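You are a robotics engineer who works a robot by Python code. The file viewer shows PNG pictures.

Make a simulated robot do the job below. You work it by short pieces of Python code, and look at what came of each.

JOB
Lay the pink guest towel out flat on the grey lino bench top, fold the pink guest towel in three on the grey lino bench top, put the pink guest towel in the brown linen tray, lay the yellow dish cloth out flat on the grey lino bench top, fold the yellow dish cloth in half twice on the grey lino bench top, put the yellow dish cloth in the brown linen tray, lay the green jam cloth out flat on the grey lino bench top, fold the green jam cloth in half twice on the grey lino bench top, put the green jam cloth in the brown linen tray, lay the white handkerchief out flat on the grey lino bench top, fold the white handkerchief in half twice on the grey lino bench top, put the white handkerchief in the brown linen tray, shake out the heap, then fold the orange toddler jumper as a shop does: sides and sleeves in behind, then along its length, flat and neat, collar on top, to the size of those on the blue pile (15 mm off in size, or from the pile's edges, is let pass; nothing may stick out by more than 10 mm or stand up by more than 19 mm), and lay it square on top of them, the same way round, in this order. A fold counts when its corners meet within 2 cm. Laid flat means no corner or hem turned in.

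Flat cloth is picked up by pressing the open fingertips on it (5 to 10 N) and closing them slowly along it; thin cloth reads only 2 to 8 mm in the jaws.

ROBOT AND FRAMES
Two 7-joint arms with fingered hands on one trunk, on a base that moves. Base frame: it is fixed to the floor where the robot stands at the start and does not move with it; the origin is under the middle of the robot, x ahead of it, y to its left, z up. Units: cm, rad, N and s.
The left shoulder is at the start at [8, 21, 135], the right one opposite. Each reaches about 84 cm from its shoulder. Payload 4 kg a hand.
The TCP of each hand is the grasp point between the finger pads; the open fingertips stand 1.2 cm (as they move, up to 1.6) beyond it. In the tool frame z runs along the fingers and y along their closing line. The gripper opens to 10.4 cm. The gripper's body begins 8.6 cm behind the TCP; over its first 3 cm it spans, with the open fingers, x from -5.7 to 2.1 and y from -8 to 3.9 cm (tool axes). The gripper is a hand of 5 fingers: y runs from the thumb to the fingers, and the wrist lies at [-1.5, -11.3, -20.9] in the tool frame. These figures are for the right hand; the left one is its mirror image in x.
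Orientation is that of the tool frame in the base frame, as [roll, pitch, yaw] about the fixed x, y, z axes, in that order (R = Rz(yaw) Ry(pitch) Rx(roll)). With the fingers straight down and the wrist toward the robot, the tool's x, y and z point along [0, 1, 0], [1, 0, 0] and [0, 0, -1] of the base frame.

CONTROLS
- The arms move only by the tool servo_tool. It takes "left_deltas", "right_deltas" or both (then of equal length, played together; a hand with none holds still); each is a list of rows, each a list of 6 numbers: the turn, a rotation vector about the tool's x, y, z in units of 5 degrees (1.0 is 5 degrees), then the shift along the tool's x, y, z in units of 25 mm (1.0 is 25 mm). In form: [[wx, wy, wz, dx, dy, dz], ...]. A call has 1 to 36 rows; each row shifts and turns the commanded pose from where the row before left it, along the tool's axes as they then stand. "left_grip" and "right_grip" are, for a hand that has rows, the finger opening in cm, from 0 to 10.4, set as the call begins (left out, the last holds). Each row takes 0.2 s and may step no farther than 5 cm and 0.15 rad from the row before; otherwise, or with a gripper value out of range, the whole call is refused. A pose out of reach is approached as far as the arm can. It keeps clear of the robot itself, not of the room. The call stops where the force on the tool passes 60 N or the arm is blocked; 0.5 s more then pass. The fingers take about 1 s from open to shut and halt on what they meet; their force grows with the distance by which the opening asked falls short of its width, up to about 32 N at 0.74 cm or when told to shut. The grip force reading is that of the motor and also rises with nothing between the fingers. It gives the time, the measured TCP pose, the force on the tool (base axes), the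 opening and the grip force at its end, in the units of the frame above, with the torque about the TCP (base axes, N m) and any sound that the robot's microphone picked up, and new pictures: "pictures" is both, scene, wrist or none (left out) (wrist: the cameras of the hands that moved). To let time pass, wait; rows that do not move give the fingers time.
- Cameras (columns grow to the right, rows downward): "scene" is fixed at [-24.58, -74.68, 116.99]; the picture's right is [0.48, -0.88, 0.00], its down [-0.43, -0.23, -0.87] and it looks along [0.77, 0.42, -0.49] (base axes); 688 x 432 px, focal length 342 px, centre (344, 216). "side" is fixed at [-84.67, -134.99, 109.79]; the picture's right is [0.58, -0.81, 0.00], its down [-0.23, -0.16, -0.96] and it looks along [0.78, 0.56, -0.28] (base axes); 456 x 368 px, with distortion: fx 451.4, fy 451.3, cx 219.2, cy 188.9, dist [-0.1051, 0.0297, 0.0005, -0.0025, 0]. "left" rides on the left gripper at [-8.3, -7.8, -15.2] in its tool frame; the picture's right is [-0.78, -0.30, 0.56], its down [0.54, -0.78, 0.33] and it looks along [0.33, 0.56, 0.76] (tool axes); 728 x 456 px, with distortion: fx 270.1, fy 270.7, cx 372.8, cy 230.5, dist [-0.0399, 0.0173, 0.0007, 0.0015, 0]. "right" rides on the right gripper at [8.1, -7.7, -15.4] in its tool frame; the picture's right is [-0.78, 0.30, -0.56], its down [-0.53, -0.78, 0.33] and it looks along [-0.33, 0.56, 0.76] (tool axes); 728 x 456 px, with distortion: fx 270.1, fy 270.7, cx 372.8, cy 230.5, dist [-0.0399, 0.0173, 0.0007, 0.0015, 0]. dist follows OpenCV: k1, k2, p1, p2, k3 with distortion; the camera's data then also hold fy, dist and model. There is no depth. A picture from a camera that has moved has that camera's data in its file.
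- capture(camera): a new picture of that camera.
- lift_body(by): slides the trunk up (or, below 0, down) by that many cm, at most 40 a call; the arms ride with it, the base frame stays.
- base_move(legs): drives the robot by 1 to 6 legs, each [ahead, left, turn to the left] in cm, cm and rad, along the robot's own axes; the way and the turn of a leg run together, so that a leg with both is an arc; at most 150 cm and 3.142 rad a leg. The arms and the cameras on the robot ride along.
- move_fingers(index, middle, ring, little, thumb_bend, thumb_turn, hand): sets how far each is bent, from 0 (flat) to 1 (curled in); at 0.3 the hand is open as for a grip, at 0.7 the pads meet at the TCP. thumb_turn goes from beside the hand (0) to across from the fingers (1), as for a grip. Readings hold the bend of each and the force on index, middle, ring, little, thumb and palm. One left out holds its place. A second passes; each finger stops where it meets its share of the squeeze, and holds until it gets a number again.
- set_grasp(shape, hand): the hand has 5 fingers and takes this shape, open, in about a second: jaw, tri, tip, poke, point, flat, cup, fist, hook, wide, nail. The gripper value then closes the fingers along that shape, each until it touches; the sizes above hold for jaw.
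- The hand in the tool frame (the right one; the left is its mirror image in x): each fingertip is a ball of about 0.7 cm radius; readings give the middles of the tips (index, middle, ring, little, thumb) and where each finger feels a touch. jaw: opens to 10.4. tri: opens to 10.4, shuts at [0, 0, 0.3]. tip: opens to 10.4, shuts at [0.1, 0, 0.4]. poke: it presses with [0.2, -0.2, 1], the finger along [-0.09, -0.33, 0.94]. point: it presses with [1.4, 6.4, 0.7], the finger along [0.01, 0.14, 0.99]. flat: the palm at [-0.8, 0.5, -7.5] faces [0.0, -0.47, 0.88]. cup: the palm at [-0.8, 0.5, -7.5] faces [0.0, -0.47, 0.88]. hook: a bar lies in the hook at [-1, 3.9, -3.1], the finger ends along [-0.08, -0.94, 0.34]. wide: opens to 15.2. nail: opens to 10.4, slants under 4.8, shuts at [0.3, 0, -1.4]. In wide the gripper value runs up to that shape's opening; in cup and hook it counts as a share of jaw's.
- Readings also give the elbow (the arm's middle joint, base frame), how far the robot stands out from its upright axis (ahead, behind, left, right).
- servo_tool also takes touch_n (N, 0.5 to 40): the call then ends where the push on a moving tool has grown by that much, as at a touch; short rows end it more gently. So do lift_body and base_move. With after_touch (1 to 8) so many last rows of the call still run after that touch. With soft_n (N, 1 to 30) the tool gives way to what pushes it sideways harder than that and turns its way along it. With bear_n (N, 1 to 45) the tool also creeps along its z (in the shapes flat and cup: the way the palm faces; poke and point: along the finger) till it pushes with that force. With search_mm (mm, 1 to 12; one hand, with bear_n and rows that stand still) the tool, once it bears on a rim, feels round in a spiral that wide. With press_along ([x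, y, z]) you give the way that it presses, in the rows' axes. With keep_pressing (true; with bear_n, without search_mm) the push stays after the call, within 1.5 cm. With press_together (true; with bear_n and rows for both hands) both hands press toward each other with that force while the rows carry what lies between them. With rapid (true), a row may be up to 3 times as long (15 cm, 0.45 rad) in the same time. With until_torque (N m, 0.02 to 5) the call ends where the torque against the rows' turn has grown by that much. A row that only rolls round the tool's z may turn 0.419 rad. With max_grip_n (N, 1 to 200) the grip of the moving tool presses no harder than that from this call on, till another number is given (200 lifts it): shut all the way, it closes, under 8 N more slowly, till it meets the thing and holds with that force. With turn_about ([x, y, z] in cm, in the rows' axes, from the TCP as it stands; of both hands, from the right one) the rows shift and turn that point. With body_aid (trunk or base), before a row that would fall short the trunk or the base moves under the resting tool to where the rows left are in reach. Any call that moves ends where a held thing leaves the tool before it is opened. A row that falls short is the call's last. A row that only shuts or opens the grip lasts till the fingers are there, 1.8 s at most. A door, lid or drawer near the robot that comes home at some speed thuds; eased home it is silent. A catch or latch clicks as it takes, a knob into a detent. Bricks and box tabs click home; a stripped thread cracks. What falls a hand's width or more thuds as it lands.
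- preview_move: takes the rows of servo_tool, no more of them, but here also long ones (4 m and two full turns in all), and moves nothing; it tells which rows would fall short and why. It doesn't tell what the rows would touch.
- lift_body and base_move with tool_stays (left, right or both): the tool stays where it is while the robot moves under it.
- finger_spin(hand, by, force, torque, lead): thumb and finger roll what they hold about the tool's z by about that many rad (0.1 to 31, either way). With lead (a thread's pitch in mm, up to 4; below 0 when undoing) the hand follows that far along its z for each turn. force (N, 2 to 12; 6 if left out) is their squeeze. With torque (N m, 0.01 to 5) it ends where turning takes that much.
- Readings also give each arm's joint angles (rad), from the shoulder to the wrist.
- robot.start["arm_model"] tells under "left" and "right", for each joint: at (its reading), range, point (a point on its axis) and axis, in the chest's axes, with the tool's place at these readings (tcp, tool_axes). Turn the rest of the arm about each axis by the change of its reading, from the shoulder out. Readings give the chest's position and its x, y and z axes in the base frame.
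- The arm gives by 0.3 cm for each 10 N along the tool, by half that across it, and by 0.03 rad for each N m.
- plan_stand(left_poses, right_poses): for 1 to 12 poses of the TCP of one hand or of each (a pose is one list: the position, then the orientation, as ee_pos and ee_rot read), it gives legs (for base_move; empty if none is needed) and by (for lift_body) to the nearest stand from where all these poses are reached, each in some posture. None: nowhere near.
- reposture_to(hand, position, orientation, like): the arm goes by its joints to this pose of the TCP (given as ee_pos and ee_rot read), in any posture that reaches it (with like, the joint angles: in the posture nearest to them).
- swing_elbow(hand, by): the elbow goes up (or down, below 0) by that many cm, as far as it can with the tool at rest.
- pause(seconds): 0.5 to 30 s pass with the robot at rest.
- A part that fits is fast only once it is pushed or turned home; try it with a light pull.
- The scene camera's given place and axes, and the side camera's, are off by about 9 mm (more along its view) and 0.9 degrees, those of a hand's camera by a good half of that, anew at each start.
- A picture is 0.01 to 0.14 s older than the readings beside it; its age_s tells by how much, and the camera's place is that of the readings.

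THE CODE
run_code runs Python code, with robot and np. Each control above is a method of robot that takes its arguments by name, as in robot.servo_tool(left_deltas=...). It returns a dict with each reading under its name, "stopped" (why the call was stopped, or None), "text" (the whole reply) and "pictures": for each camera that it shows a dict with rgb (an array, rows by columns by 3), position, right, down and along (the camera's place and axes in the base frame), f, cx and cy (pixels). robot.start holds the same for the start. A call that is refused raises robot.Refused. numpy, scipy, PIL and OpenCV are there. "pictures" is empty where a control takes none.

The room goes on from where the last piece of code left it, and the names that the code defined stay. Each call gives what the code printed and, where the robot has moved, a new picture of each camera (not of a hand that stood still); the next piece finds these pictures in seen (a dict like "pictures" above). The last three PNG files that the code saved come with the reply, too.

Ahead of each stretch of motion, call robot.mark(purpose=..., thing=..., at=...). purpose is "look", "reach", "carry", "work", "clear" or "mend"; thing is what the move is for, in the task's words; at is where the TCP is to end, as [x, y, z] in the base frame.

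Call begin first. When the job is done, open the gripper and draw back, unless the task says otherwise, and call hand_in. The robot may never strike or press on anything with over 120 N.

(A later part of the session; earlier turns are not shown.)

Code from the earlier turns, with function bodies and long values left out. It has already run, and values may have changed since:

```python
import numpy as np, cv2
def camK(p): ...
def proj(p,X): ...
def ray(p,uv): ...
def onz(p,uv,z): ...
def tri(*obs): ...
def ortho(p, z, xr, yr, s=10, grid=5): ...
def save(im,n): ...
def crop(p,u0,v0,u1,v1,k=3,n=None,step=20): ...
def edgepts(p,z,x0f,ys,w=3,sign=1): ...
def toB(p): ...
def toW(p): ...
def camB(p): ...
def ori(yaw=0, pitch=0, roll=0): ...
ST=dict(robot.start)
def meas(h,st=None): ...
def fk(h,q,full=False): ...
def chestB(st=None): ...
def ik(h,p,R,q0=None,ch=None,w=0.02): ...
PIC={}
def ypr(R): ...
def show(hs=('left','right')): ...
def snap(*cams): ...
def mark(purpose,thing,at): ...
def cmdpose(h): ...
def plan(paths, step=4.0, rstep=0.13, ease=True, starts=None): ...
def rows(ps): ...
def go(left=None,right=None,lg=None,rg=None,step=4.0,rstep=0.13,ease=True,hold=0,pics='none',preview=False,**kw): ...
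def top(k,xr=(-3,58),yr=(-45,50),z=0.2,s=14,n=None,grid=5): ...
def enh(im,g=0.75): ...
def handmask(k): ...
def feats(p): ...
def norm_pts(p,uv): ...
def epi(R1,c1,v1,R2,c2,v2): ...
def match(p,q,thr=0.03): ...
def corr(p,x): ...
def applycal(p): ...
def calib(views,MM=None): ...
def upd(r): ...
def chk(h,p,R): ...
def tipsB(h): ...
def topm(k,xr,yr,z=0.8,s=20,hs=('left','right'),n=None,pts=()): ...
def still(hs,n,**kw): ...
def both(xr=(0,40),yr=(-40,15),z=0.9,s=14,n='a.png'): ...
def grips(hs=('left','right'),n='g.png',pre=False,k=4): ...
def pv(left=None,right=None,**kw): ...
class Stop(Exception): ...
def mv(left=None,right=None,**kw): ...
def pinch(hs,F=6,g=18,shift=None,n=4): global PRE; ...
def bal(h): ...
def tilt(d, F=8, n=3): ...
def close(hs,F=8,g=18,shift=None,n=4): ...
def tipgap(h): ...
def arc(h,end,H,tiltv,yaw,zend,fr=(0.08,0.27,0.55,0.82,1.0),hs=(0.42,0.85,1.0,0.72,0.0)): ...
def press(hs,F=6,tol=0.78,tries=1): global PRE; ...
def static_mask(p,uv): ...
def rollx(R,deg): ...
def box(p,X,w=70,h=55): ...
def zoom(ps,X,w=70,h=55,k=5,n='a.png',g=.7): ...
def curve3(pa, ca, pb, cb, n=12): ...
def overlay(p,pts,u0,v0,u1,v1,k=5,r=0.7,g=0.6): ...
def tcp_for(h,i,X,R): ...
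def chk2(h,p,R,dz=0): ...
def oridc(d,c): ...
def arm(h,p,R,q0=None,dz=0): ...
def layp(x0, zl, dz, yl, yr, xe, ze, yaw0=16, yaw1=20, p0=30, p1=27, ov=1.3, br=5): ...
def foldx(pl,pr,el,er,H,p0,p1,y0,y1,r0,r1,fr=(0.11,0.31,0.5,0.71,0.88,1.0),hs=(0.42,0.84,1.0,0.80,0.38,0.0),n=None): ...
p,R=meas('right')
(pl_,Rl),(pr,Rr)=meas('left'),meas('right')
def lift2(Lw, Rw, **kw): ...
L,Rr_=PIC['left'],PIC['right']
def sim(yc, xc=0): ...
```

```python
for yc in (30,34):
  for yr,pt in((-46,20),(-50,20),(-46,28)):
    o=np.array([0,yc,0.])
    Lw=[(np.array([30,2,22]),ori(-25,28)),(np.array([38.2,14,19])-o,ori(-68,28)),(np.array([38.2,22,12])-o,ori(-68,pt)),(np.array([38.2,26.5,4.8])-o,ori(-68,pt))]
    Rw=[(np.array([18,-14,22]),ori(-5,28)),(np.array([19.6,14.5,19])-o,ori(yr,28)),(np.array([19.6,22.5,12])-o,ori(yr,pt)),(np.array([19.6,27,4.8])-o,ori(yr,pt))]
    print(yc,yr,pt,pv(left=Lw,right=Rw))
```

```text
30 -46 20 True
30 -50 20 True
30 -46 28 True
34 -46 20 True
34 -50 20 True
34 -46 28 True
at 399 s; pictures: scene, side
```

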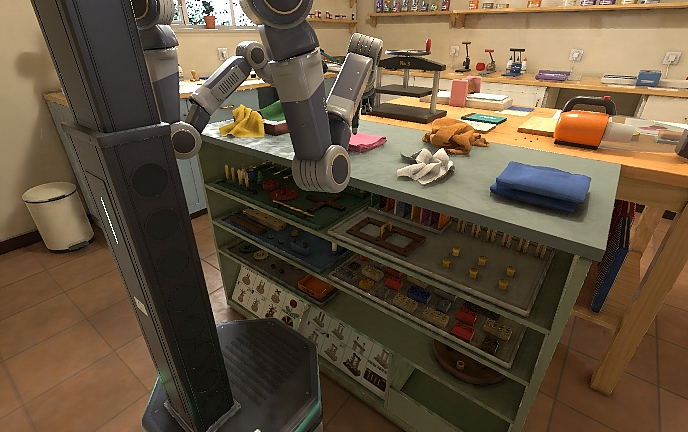

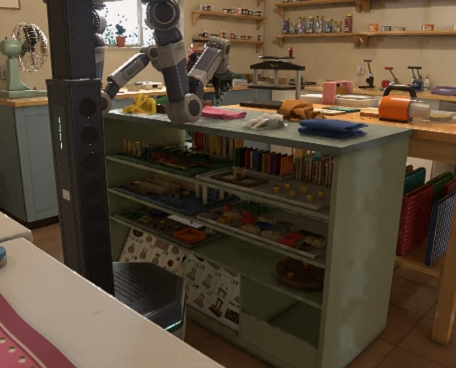

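```python
def thumb_tool(g): return np.array([0,-(g+1.5)/2,0.35])
Ol,Or=ori(17,13),ori(37,13)
pL=np.array([16.15,-1.2,2.2])-Ol@thumb_tool(3.2); pR=np.array([14.75,-20.3,2.2])-Or@thumb_tool(3.2)
print(pL,pR,ST['left_fingertips'],ST['right_fingertips'])
mark('reach','pink guest towel',pL)
mv(left=[(pL+[-0.5,0,2.5],Ol),(pL,Ol)],right=[(pR+[-0.5,0,2.5],Or),(pR,Or)],lg=3.2,rg=3.2,step=2.5)
H=['left','right']; press(H,F=4,tol=0.9)
for h in H: print(tipsB(h)[[0,1,4]].round(1).tolist())
save(np.hstack([enh(crop(PIC['left'],310,200,490,380,4),.7),enh(crop(PIC['right'],270,200,450,380,4),.7)]),'g.png')
```

```text
[18.26442499 -0.55355541  3.0696645 ] [ 16.51581249 -18.96936485   3.0696645 ] [[-0.77, 3.19, 0.43], [0.83, 3.23, 0.4], [2.48, -0.74, -5.62], [3.59, -0.81, -6.21], [0.03, -3.28, 0.36]] [[0.77, 3.24, 0.39], [-0.96, 3.19, 0.42], [-2.55, -0.68, -5.45], [-3.62, -0.8, -6.19], [0.01, -3.27, 0.27]]
bal {'left': (5.4, -0.33, -0.16), 'right': (3.3, -0.62, -0.47)}
left pressed [18.22 -0.54  2.88] [16.7, 12.5, -0.2]
right pressed [ 16.6  -18.94   2.79] [36.9, 12.9, -0.1]
[[20.7, -0.7, 3.0], [20.3, 1.0, 3.0], [16.1, -1.3, 2.0]]
[[17.8, -16.8, 2.8], [18.9, -18.3, 2.9], [14.8, -20.4, 2.0]]
at 403 s; pictures: scene, right, left, side, g.png
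```

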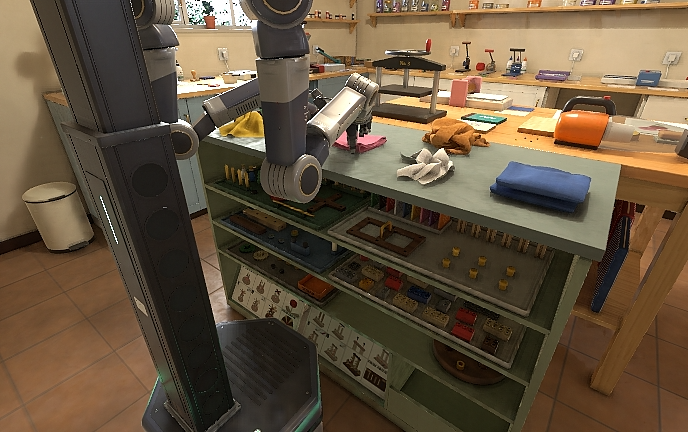

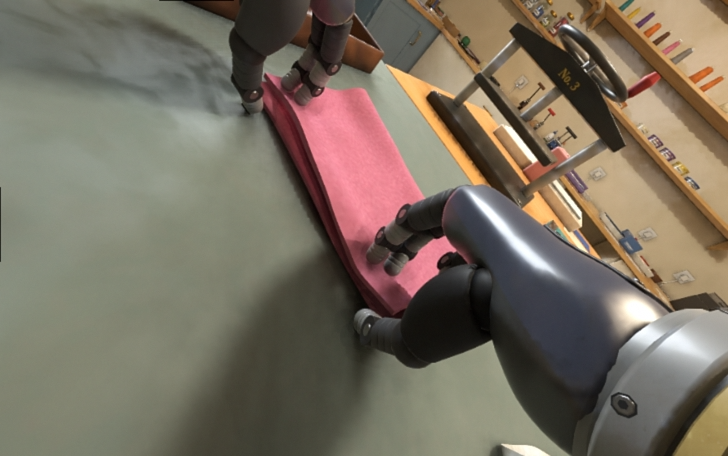

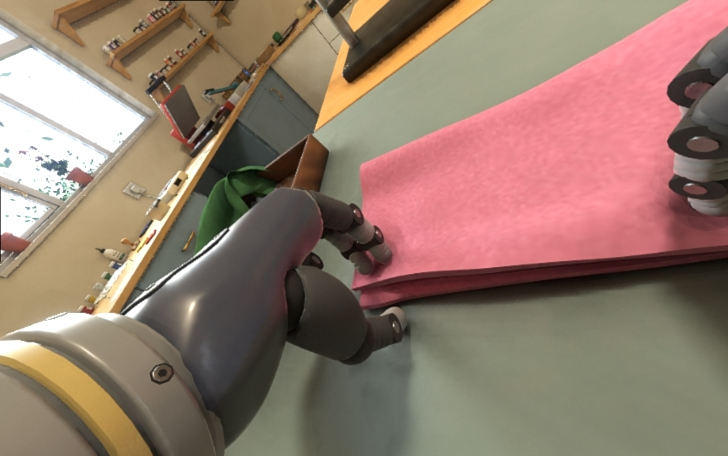

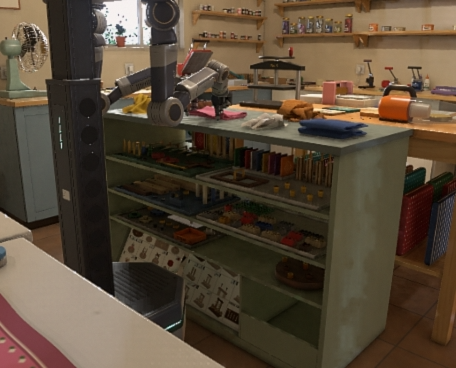

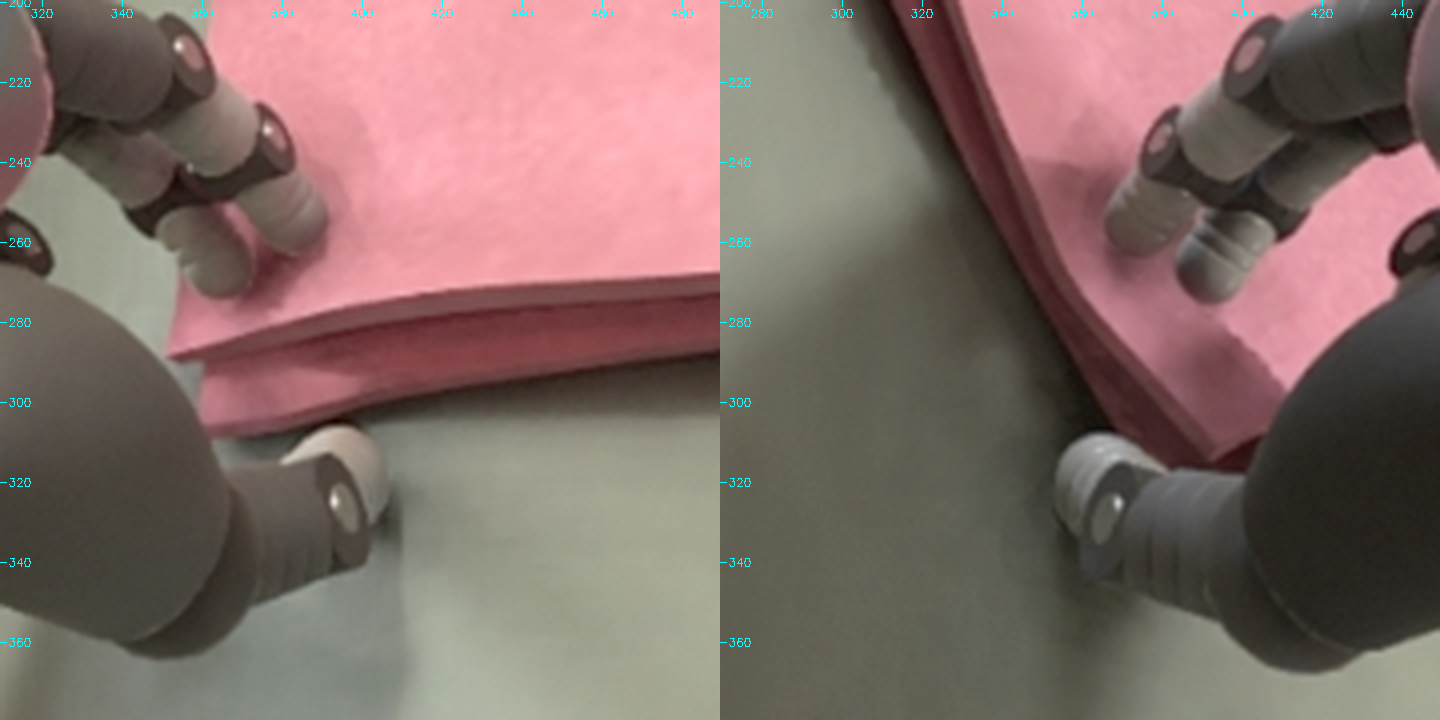

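```python
a={h+'_deltas':[[-2.5/5,0,0,0,0.22/2.5,0]]*4 for h in H}
upd(robot.servo_tool(**a,bear_n=4,max_grip_n=7.5,left_grip=0,right_grip=0))
print({h:tipgap(h) for h in H})
still(H,2,max_grip_n=11,left_grip=0,right_grip=0)
show(); print({h:tipgap(h) for h in H})
grips(H,'g.png',k=4)
```

```text
{'left': [2.09, 2.18], 'right': [1.69, 1.96]}
left p [19.19 -0.22  3.02] ypr [16.8 22.9 -0.2] F [1.9 0.1 4. ] gap 0.0 gf 10.6 ff [0.0, 0.0, 0.1, 0.0, 0.0, 0.0] elb [-24.  11.   9.]
right p [ 17.33 -18.33   2.99] ypr [37.1 23.1  0.1] F [-0.5  0.3  3.5] gap 0.0 gf 11.0 ff [0.0, 0.0, 0.0, 0.0, 0.0, 0.0] elb [-26. -31.   9.]
{'left': [1.74, 1.96], 'right': [1.54, 1.74]}
at 405 s; pictures: scene, right, left, side, g.png
```

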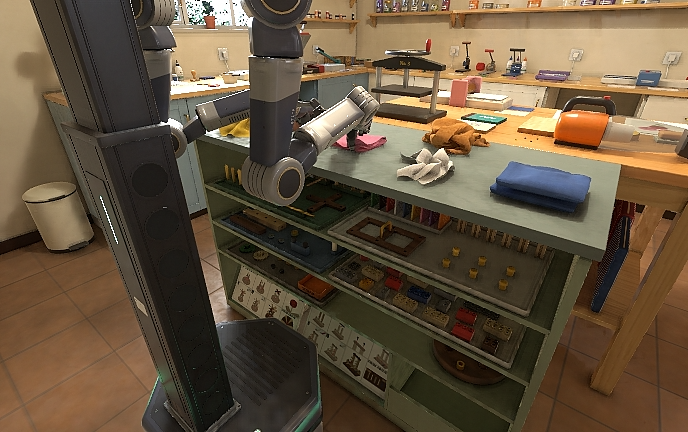

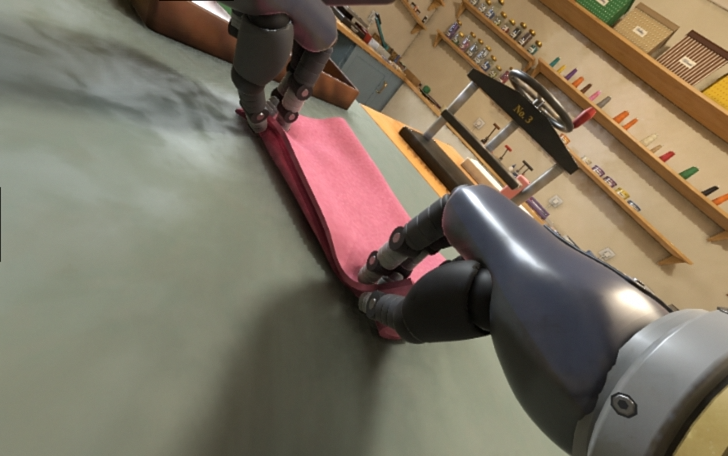

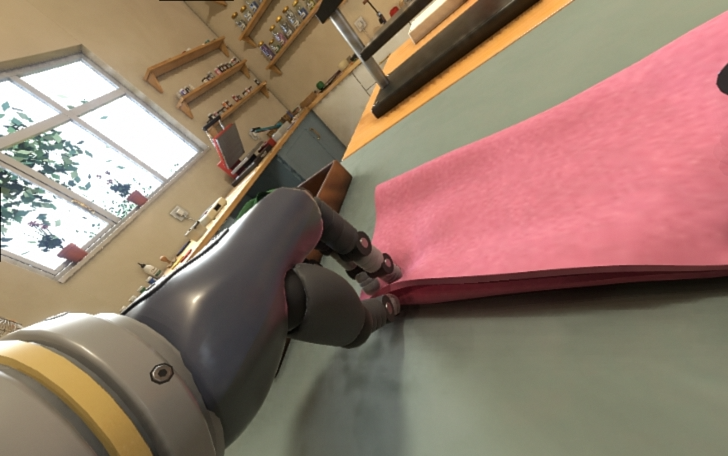

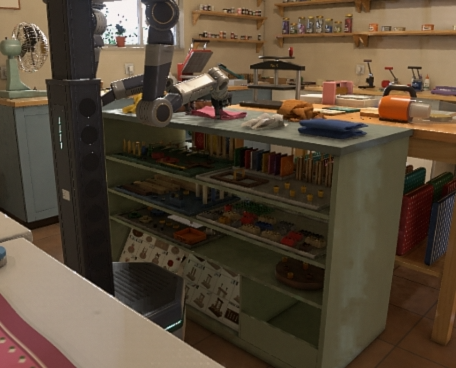

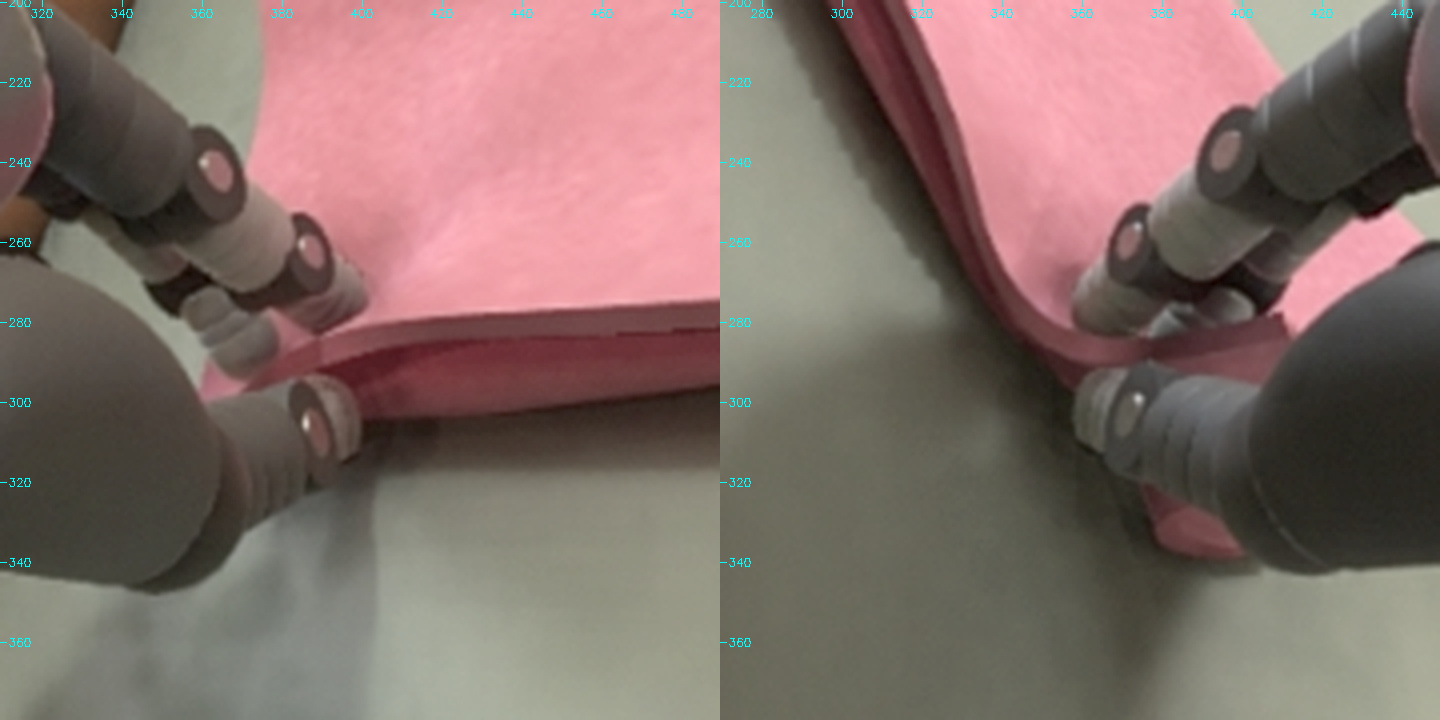

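```python
(pl_,Rl),(pr,Rr)=meas('left'),meas('right')
mark('carry','pink guest towel',pl_+[0.3,0,2.5])
mv(left=[(pl_+[0.3,0,2.5],ori(17,25))],right=[(pr+[0.3,0,2.5],ori(37,25))],step=1.2,hold=1)
show(); print({h:tipgap(h) for h in H})
grips(H,'g.png',k=4)
save(enh(crop(PIC['right'],200,40,360,200,6,step=10),.7),'a.png')
```

```text
left p [19.28 -0.12  5.29] ypr [17.  25.   0.3] F [ 0.1 -0.8  0.3] gap 0.0 gf 11.2 ff [0.1, 0.0, 0.1, 0.0, 0.0, 0.1] elb [-23.  10.   9.]
right p [ 17.71 -18.37   5.44] ypr [37.3 25.  -0.4] F [-0.2  0.2  0.2] gap 0.0 gf 11.1 ff [0.0, 0.1, 0.0, 0.1, 0.1, 0.0] elb [-25. -31.   8.]
{'left': [1.66, 1.94], 'right': [1.55, 1.67]}
at 407 s; pictures: scene, right, left, side, g.png, a.png
```

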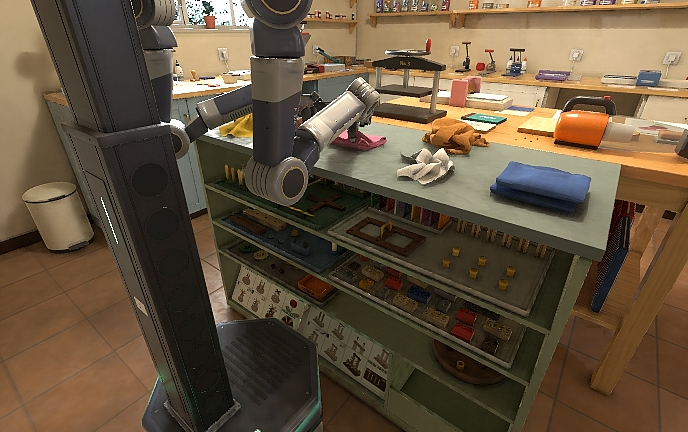

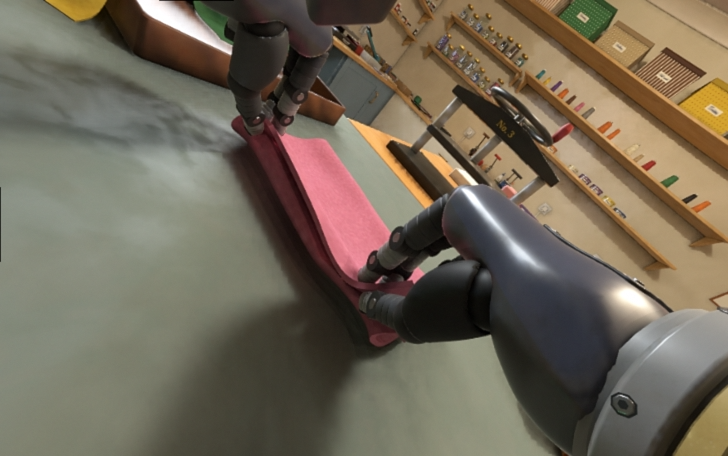

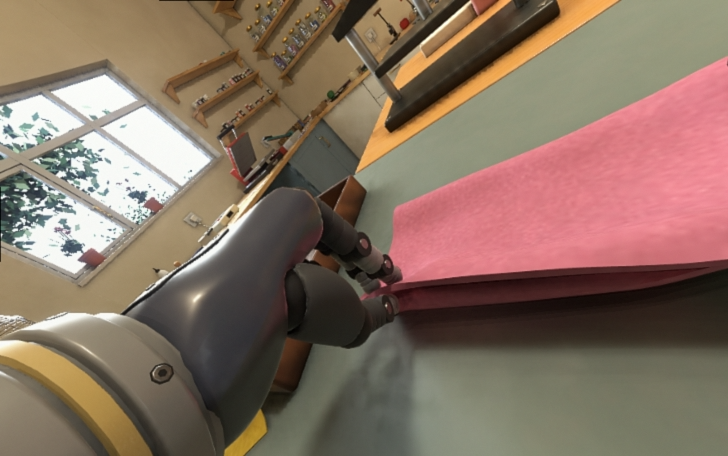

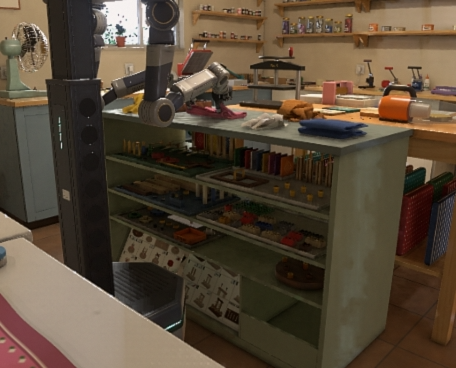

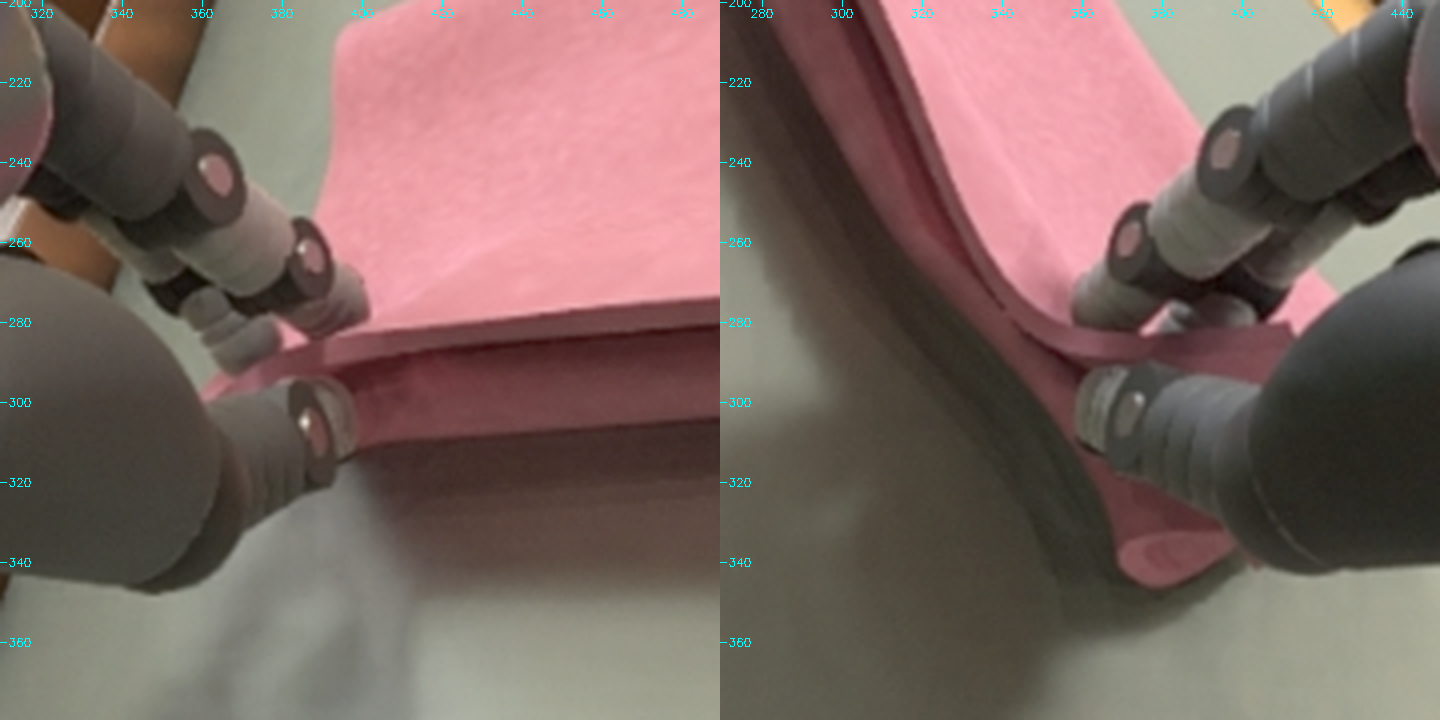

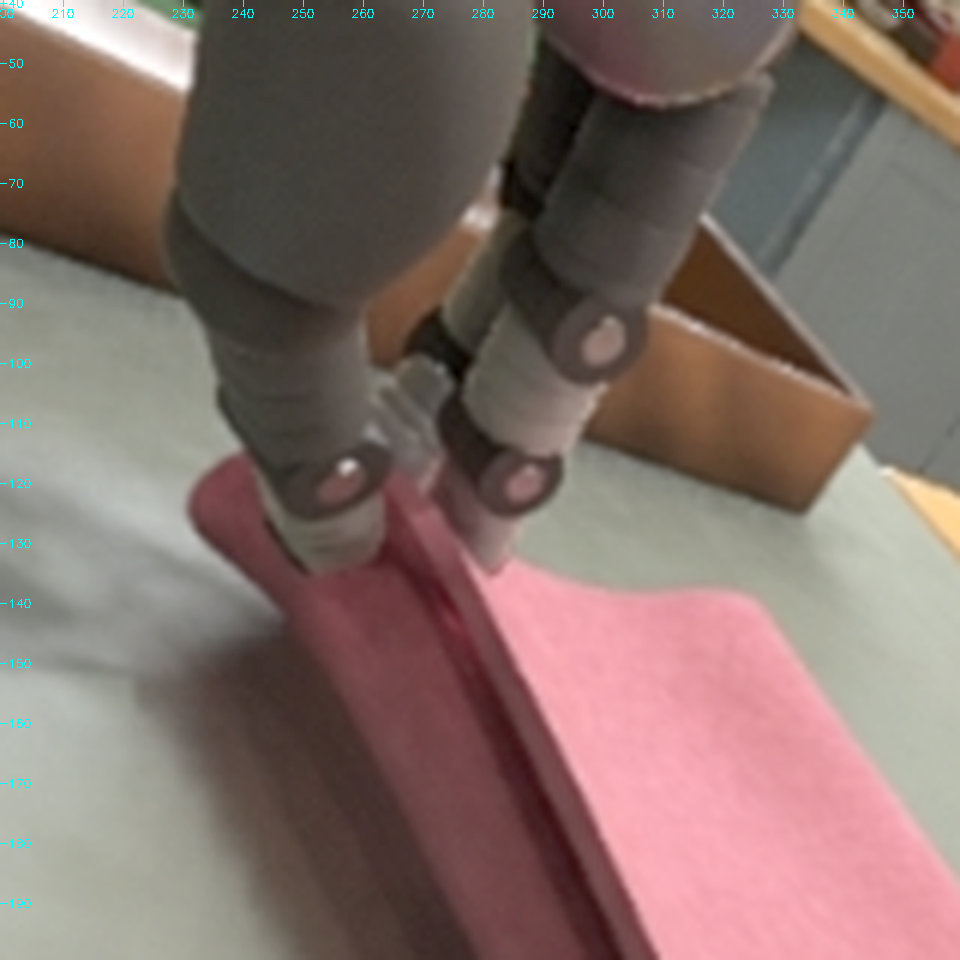

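```python
def pair(c,th,z,pt,d=18.35,ol=21,or_=41):
    # c: middle of the two grips, th: yaw of the packet's normal
    u=np.array([-np.sin(np.radians(th)),np.cos(np.radians(th))]); c=np.array(c,float)
    return (np.r_[c+u*d/2,z],ori(th+ol,pt)),(np.r_[c-u*d/2,z],ori(th+or_,pt))
ws=[pair([21.5,-9.4],-5,11,26),pair([26.5,-10],-6,18.5,26),pair([28,-13],-45,22,26),pair([28.8,-17.5],-91.6,22,26)]
Lw=[w[0] for w in ws]; Rw=[w[1] for w in ws]
print(pv(left=Lw,right=Rw))
mark('carry','pink guest towel',Lw[-1][0])
mv(left=Lw[:2],right=Rw[:2],step=3)
show(); print({h:tipgap(h) for h in H}); snap('left','right','scene','side')
```

```text
True
left p [27.71 -0.87 18.43] ypr [15.  26.  -0.4] F [-0.4 -0.5 -0.8] gap 0.0 gf 10.9 ff [0.0, 0.1, 0.0, 0.0, 0.0, 0.0] elb [-14.  -1.  12.]
right p [ 25.45 -19.16  18.45] ypr [35.  25.9  0.3] F [0.4 0.5 0. ] gap 0.0 gf 11.1 ff [0.1, 0.1, 0.0, 0.0, 0.1, 0.1] elb [-10. -38.  11.]
{'left': [1.62, 1.9], 'right': [1.44, 1.56]}
at 411 s; pictures: scene, right, left, side
```

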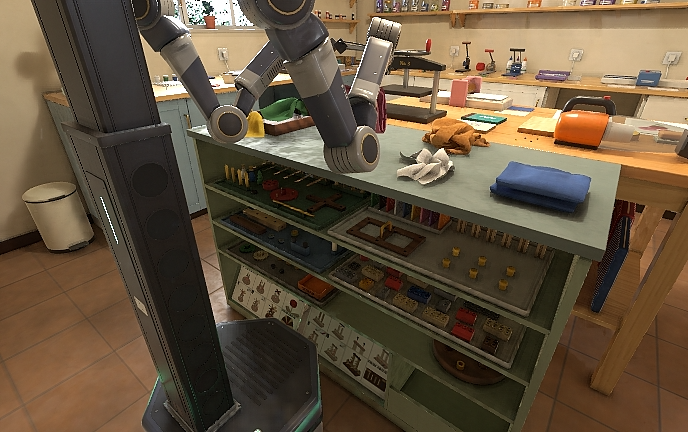

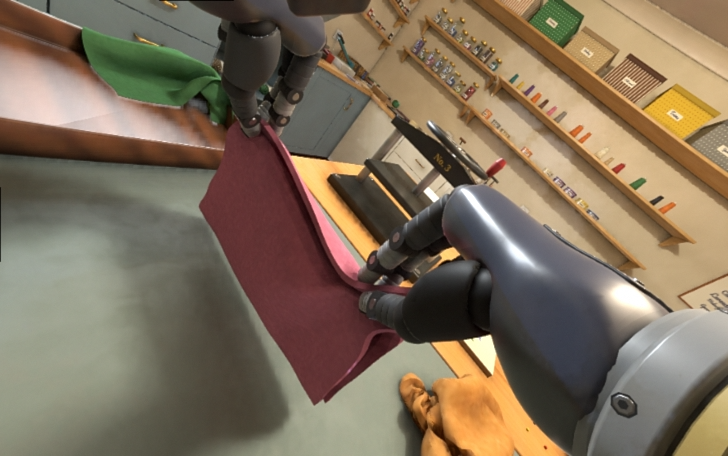

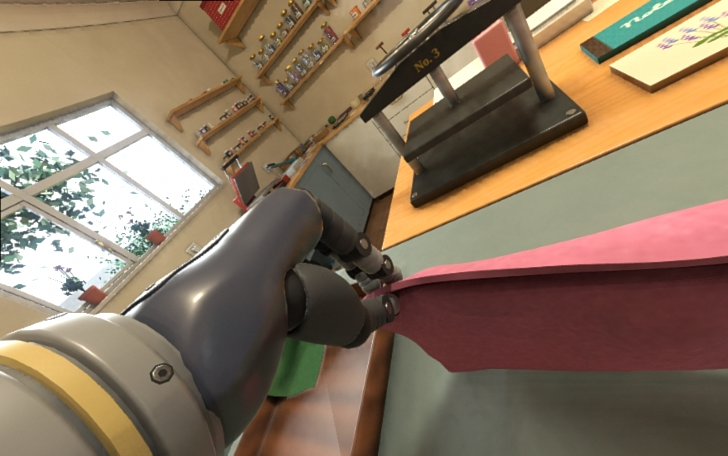

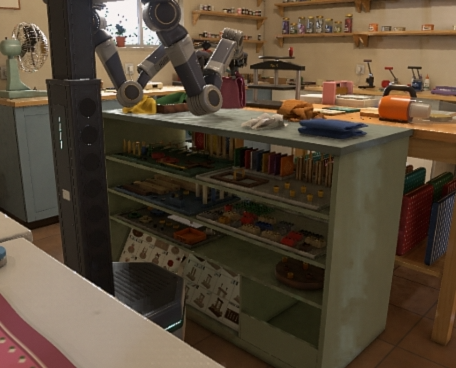

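```python
mv(left=Lw[2:],right=Rw[2:],step=3.5)
show(); print({h:tipgap(h) for h in H})
mark('carry','pink guest towel',Lw[-1][0]+[0,32,0])
r=upd(robot.base_move(legs=[[0,32,0]])); print(r['stopped']); show(); print(chestB()[0].round(1),np.degrees(np.arctan2(chestB()[1][1,0],chestB()[1][0,0])).round(1))
snap('left','right','scene','side')
both((8,50),(0,42),z=1.3,s=15)
```

```text
left p [ 38.06 -17.87  21.93] ypr [-70.5  26.   -0.2] F [-0.7 -0.2 -0.9] gap 0.0 gf 10.7 ff [0.0, 0.0, 0.0, 0.0, 0.1, 0.0] elb [ 4.  1. 27.]
right p [ 19.68 -17.24  22.  ] ypr [-50.9  26.1  -0.3] F [ 1.4 -0.4  0.5] gap 0.0 gf 11.1 ff [0.0, 0.1, 0.0, 0.0, 0.1, 0.1] elb [ -7. -20.  15.]
{'left': [1.72, 1.75], 'right': [1.5, 1.59]}
None
left p [38.12 14.26 21.99] ypr [-70.1  25.9  -0.1] F [-0.2 -0.  -0.3] gap 0.0 gf 10.9 ff [0.1, 0.0, 0.1, 0.1, 0.0, 0.0] elb [ 5. 35. 26.]
right p [19.86 14.73 21.98] ypr [-50.9  25.9  -0. ] F [ 1.1  0.4 -0.3] gap 0.0 gf 11.1 ff [0.1, 0.0, 0.1, 0.1, 0.0, 0.0] elb [-7. 12. 15.]
[-29.8  21.4  38.7] -0.1
at 419 s; pictures: scene, right, left, side, a.png
```

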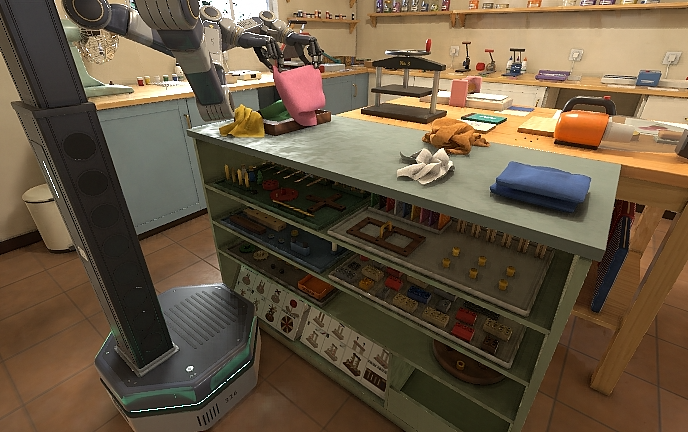

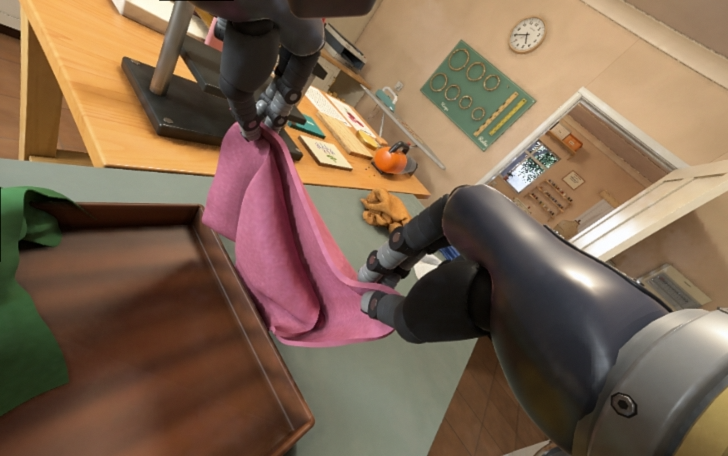

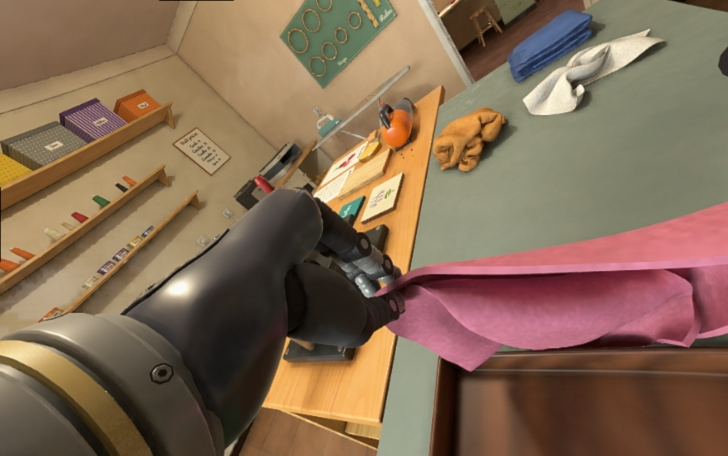

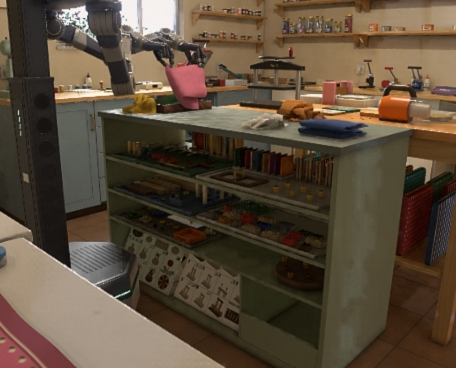

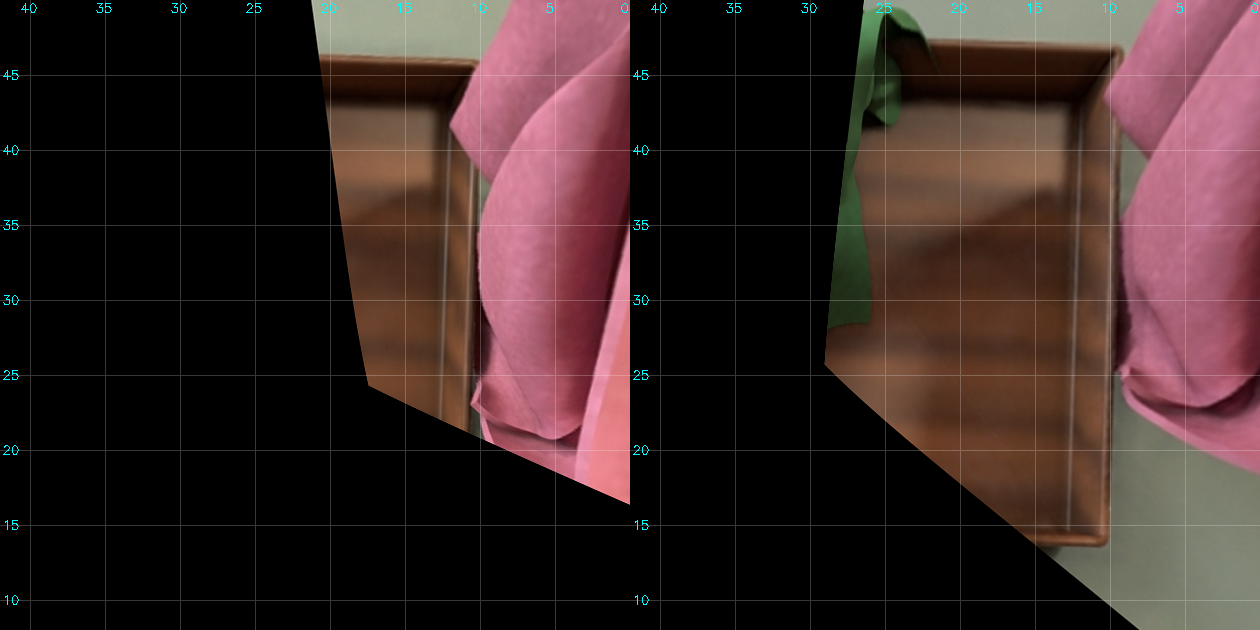

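```python
save(enh(crop(PIC['right'],180,100,420,360,4),.7),'a.png')
save(enh(crop(PIC['left'],350,190,728,400,3),.7),'b.png')
save(np.hstack([enh(crop(PIC['scene'],255,50,345,140,8,step=10),.7),enh(crop(PIC['side'],145,45,235,135,8,step=10),.7)]),'c.png')
```

```text
at 419 s; pictures: a.png, b.png, c.png
```

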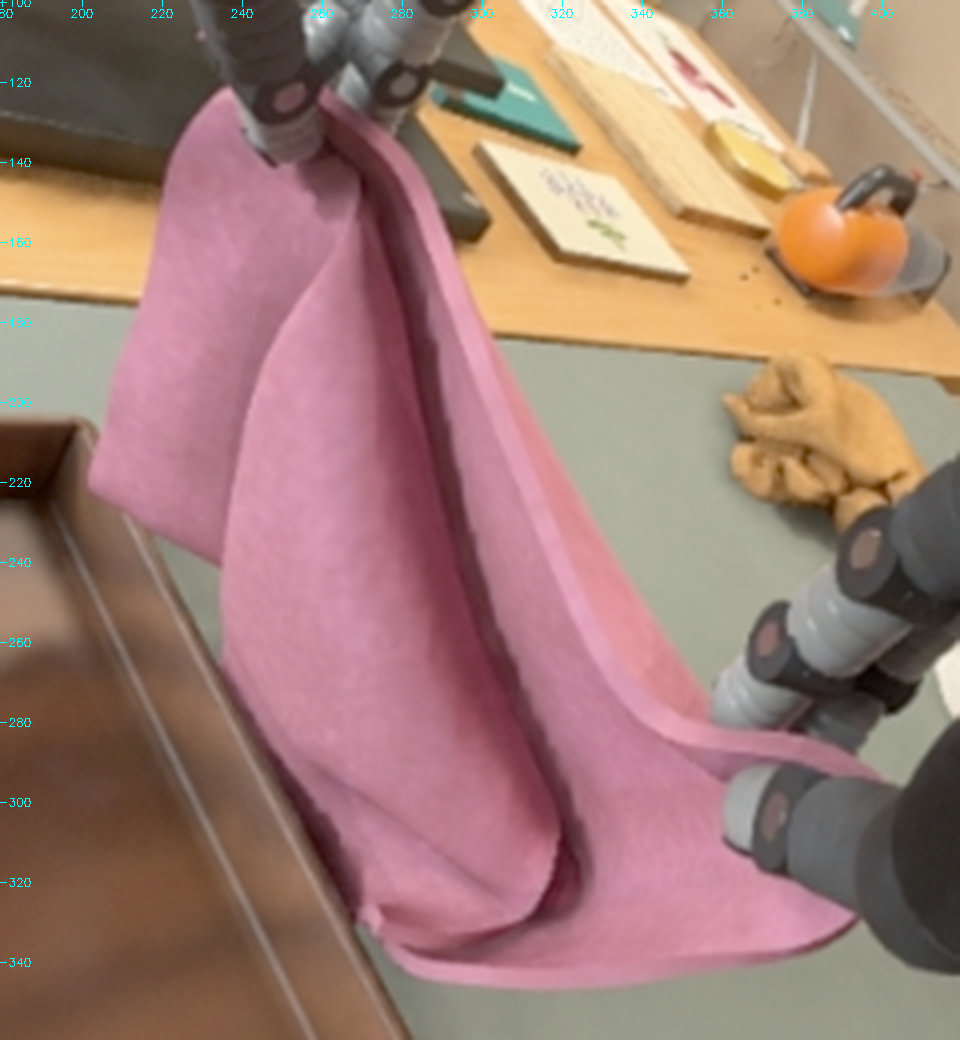

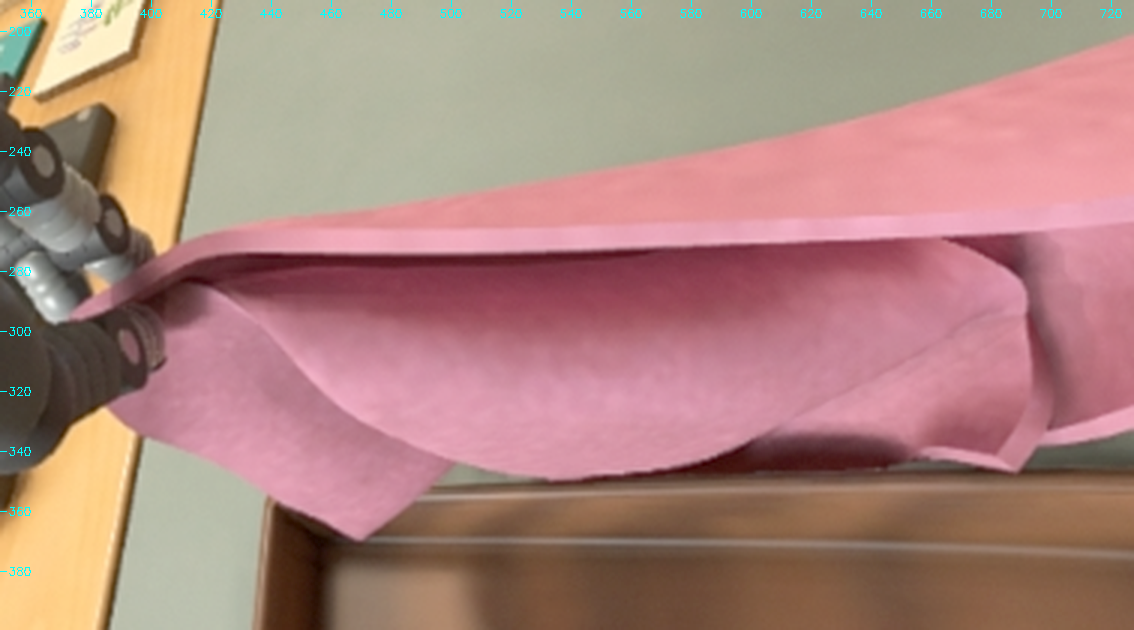

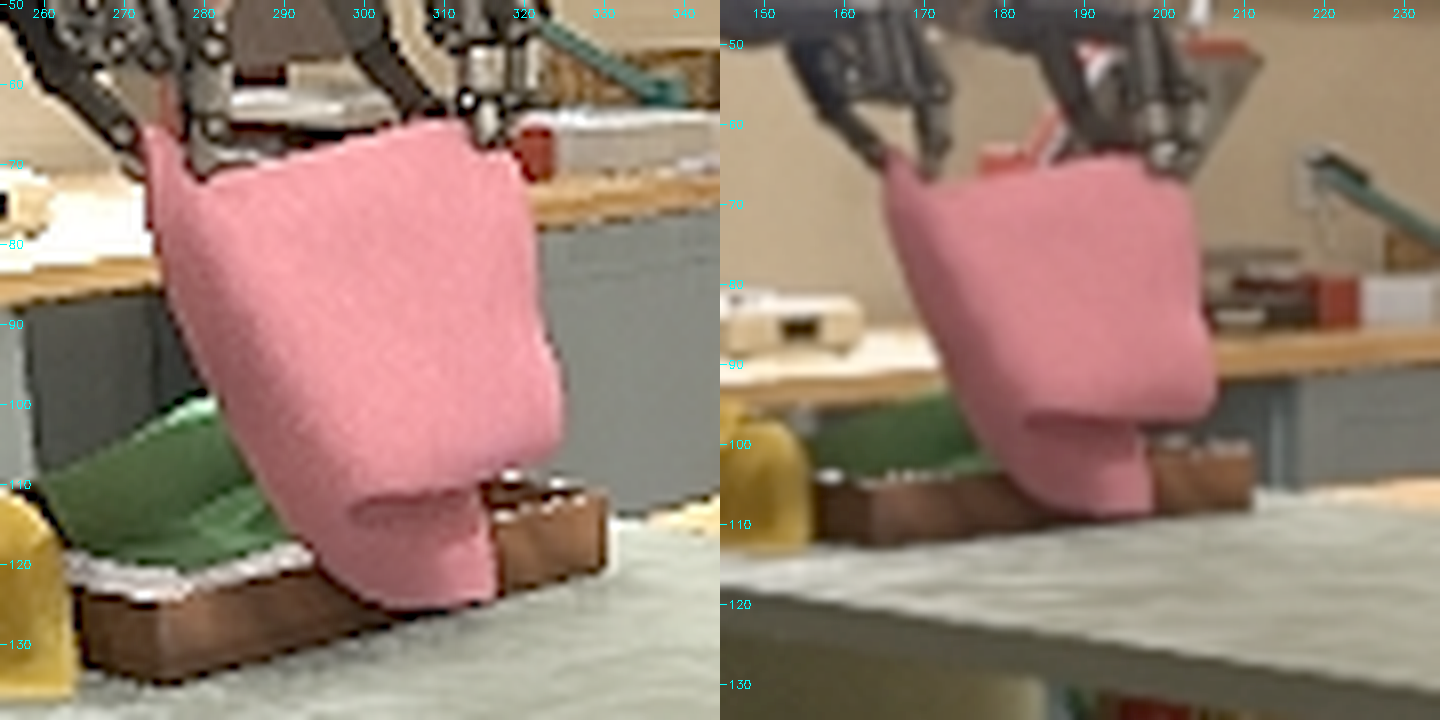

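```python
mark('mend','pink guest towel',[33,-1.4,46])
upd(robot.lift_body(by=6))
r=upd(robot.base_move(legs=[[0,-32,0]])); print(r['stopped'],chestB()[0].round(1),np.degrees(np.arctan2(chestB()[1][1,0],chestB()[1][0,0])).round(1))
ws=[pair([29.5,-14],-50,34,26,18.2,10,36),pair([33,-10.6],0,46,28,18.2,-12,28)]
mv(left=[w[0] for w in ws],right=[w[1] for w in ws],step=4,hold=2)
show(); print({h:tipgap(h) for h in H}); snap('left','right','scene','side')
```

```text
None [-29.9 -11.1  44.6] 0.1
left p [33.05 -1.43 46.12] ypr [-12.2  27.9   0.3] F [-0.3  0.1 -0.6] gap 0.0 gf 10.9 ff [0.0, 0.1, 0.0, 0.0, 0.0, 0.1] elb [ 4.  2. 31.]
right p [ 33.   -19.77  46.16] ypr [27.7 27.9 -0.1] F [ 0.  -0.3  0.3] gap 0.0 gf 11.2 ff [0.0, 0.1, 0.0, 0.1, 0.0, 0.1] elb [  4. -24.  32.]
{'left': [1.63, 1.78], 'right': [1.49, 1.63]}
at 429 s; pictures: scene, right, left, side
```

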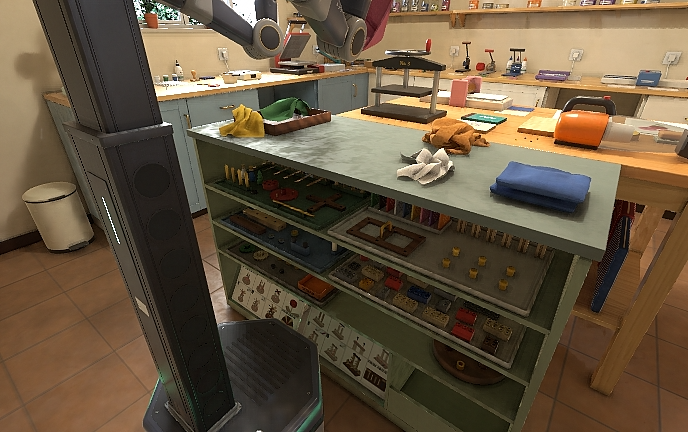

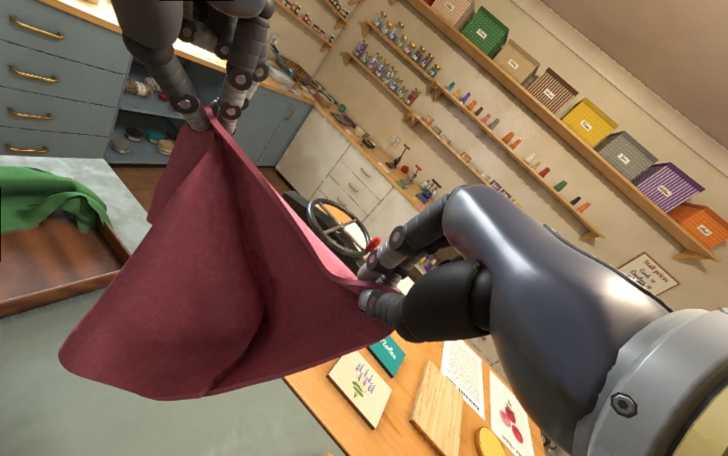

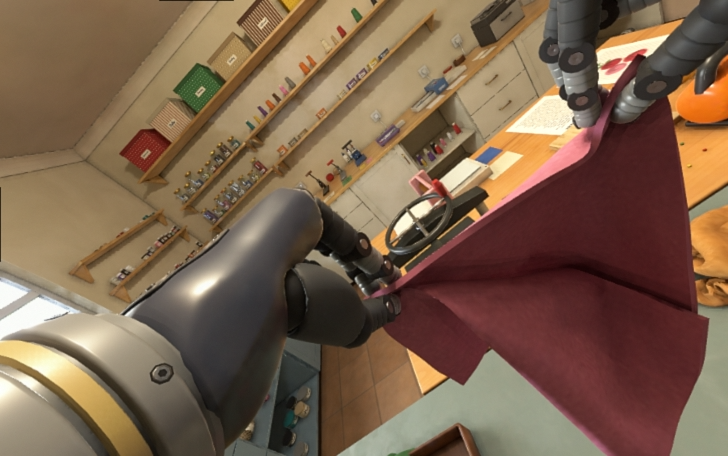

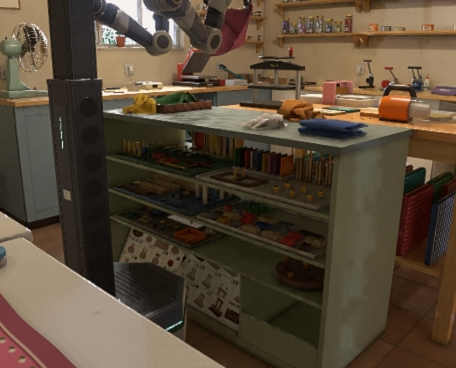

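```python
def pinkfrac():
    im=PIC['side']['rgb'][75:100,215:260].astype(int); return float(((im[...,0]-im[...,1]>35)&(im[...,2]>im[...,1]-3)).mean())
for g in (5,3,2,1.2):
    still(['left'],3,max_grip_n=g,left_grip=0); snap('side')
    print(g,tipgap('left'),ST['left_grasp_force'],round(pinkfrac(),2),ST['stopped'])
    if pinkfrac()>0.25 or ST['stopped']: break
still(['left'],1,max_grip_n=10,left_grip=0)
snap('left','right','scene','side'); print(tipgap('left'))
```

```text
5 [1.61, 1.91] 5.8 0.0 None
3 [1.4, 1.83] 3.0 0.0 None
2 [1.68, 2.09] 1.9 0.0 None
1.2 [1.68, 2.09] 1.0 0.0 None
[1.44, 1.89]
at 436 s; pictures: scene, side
```

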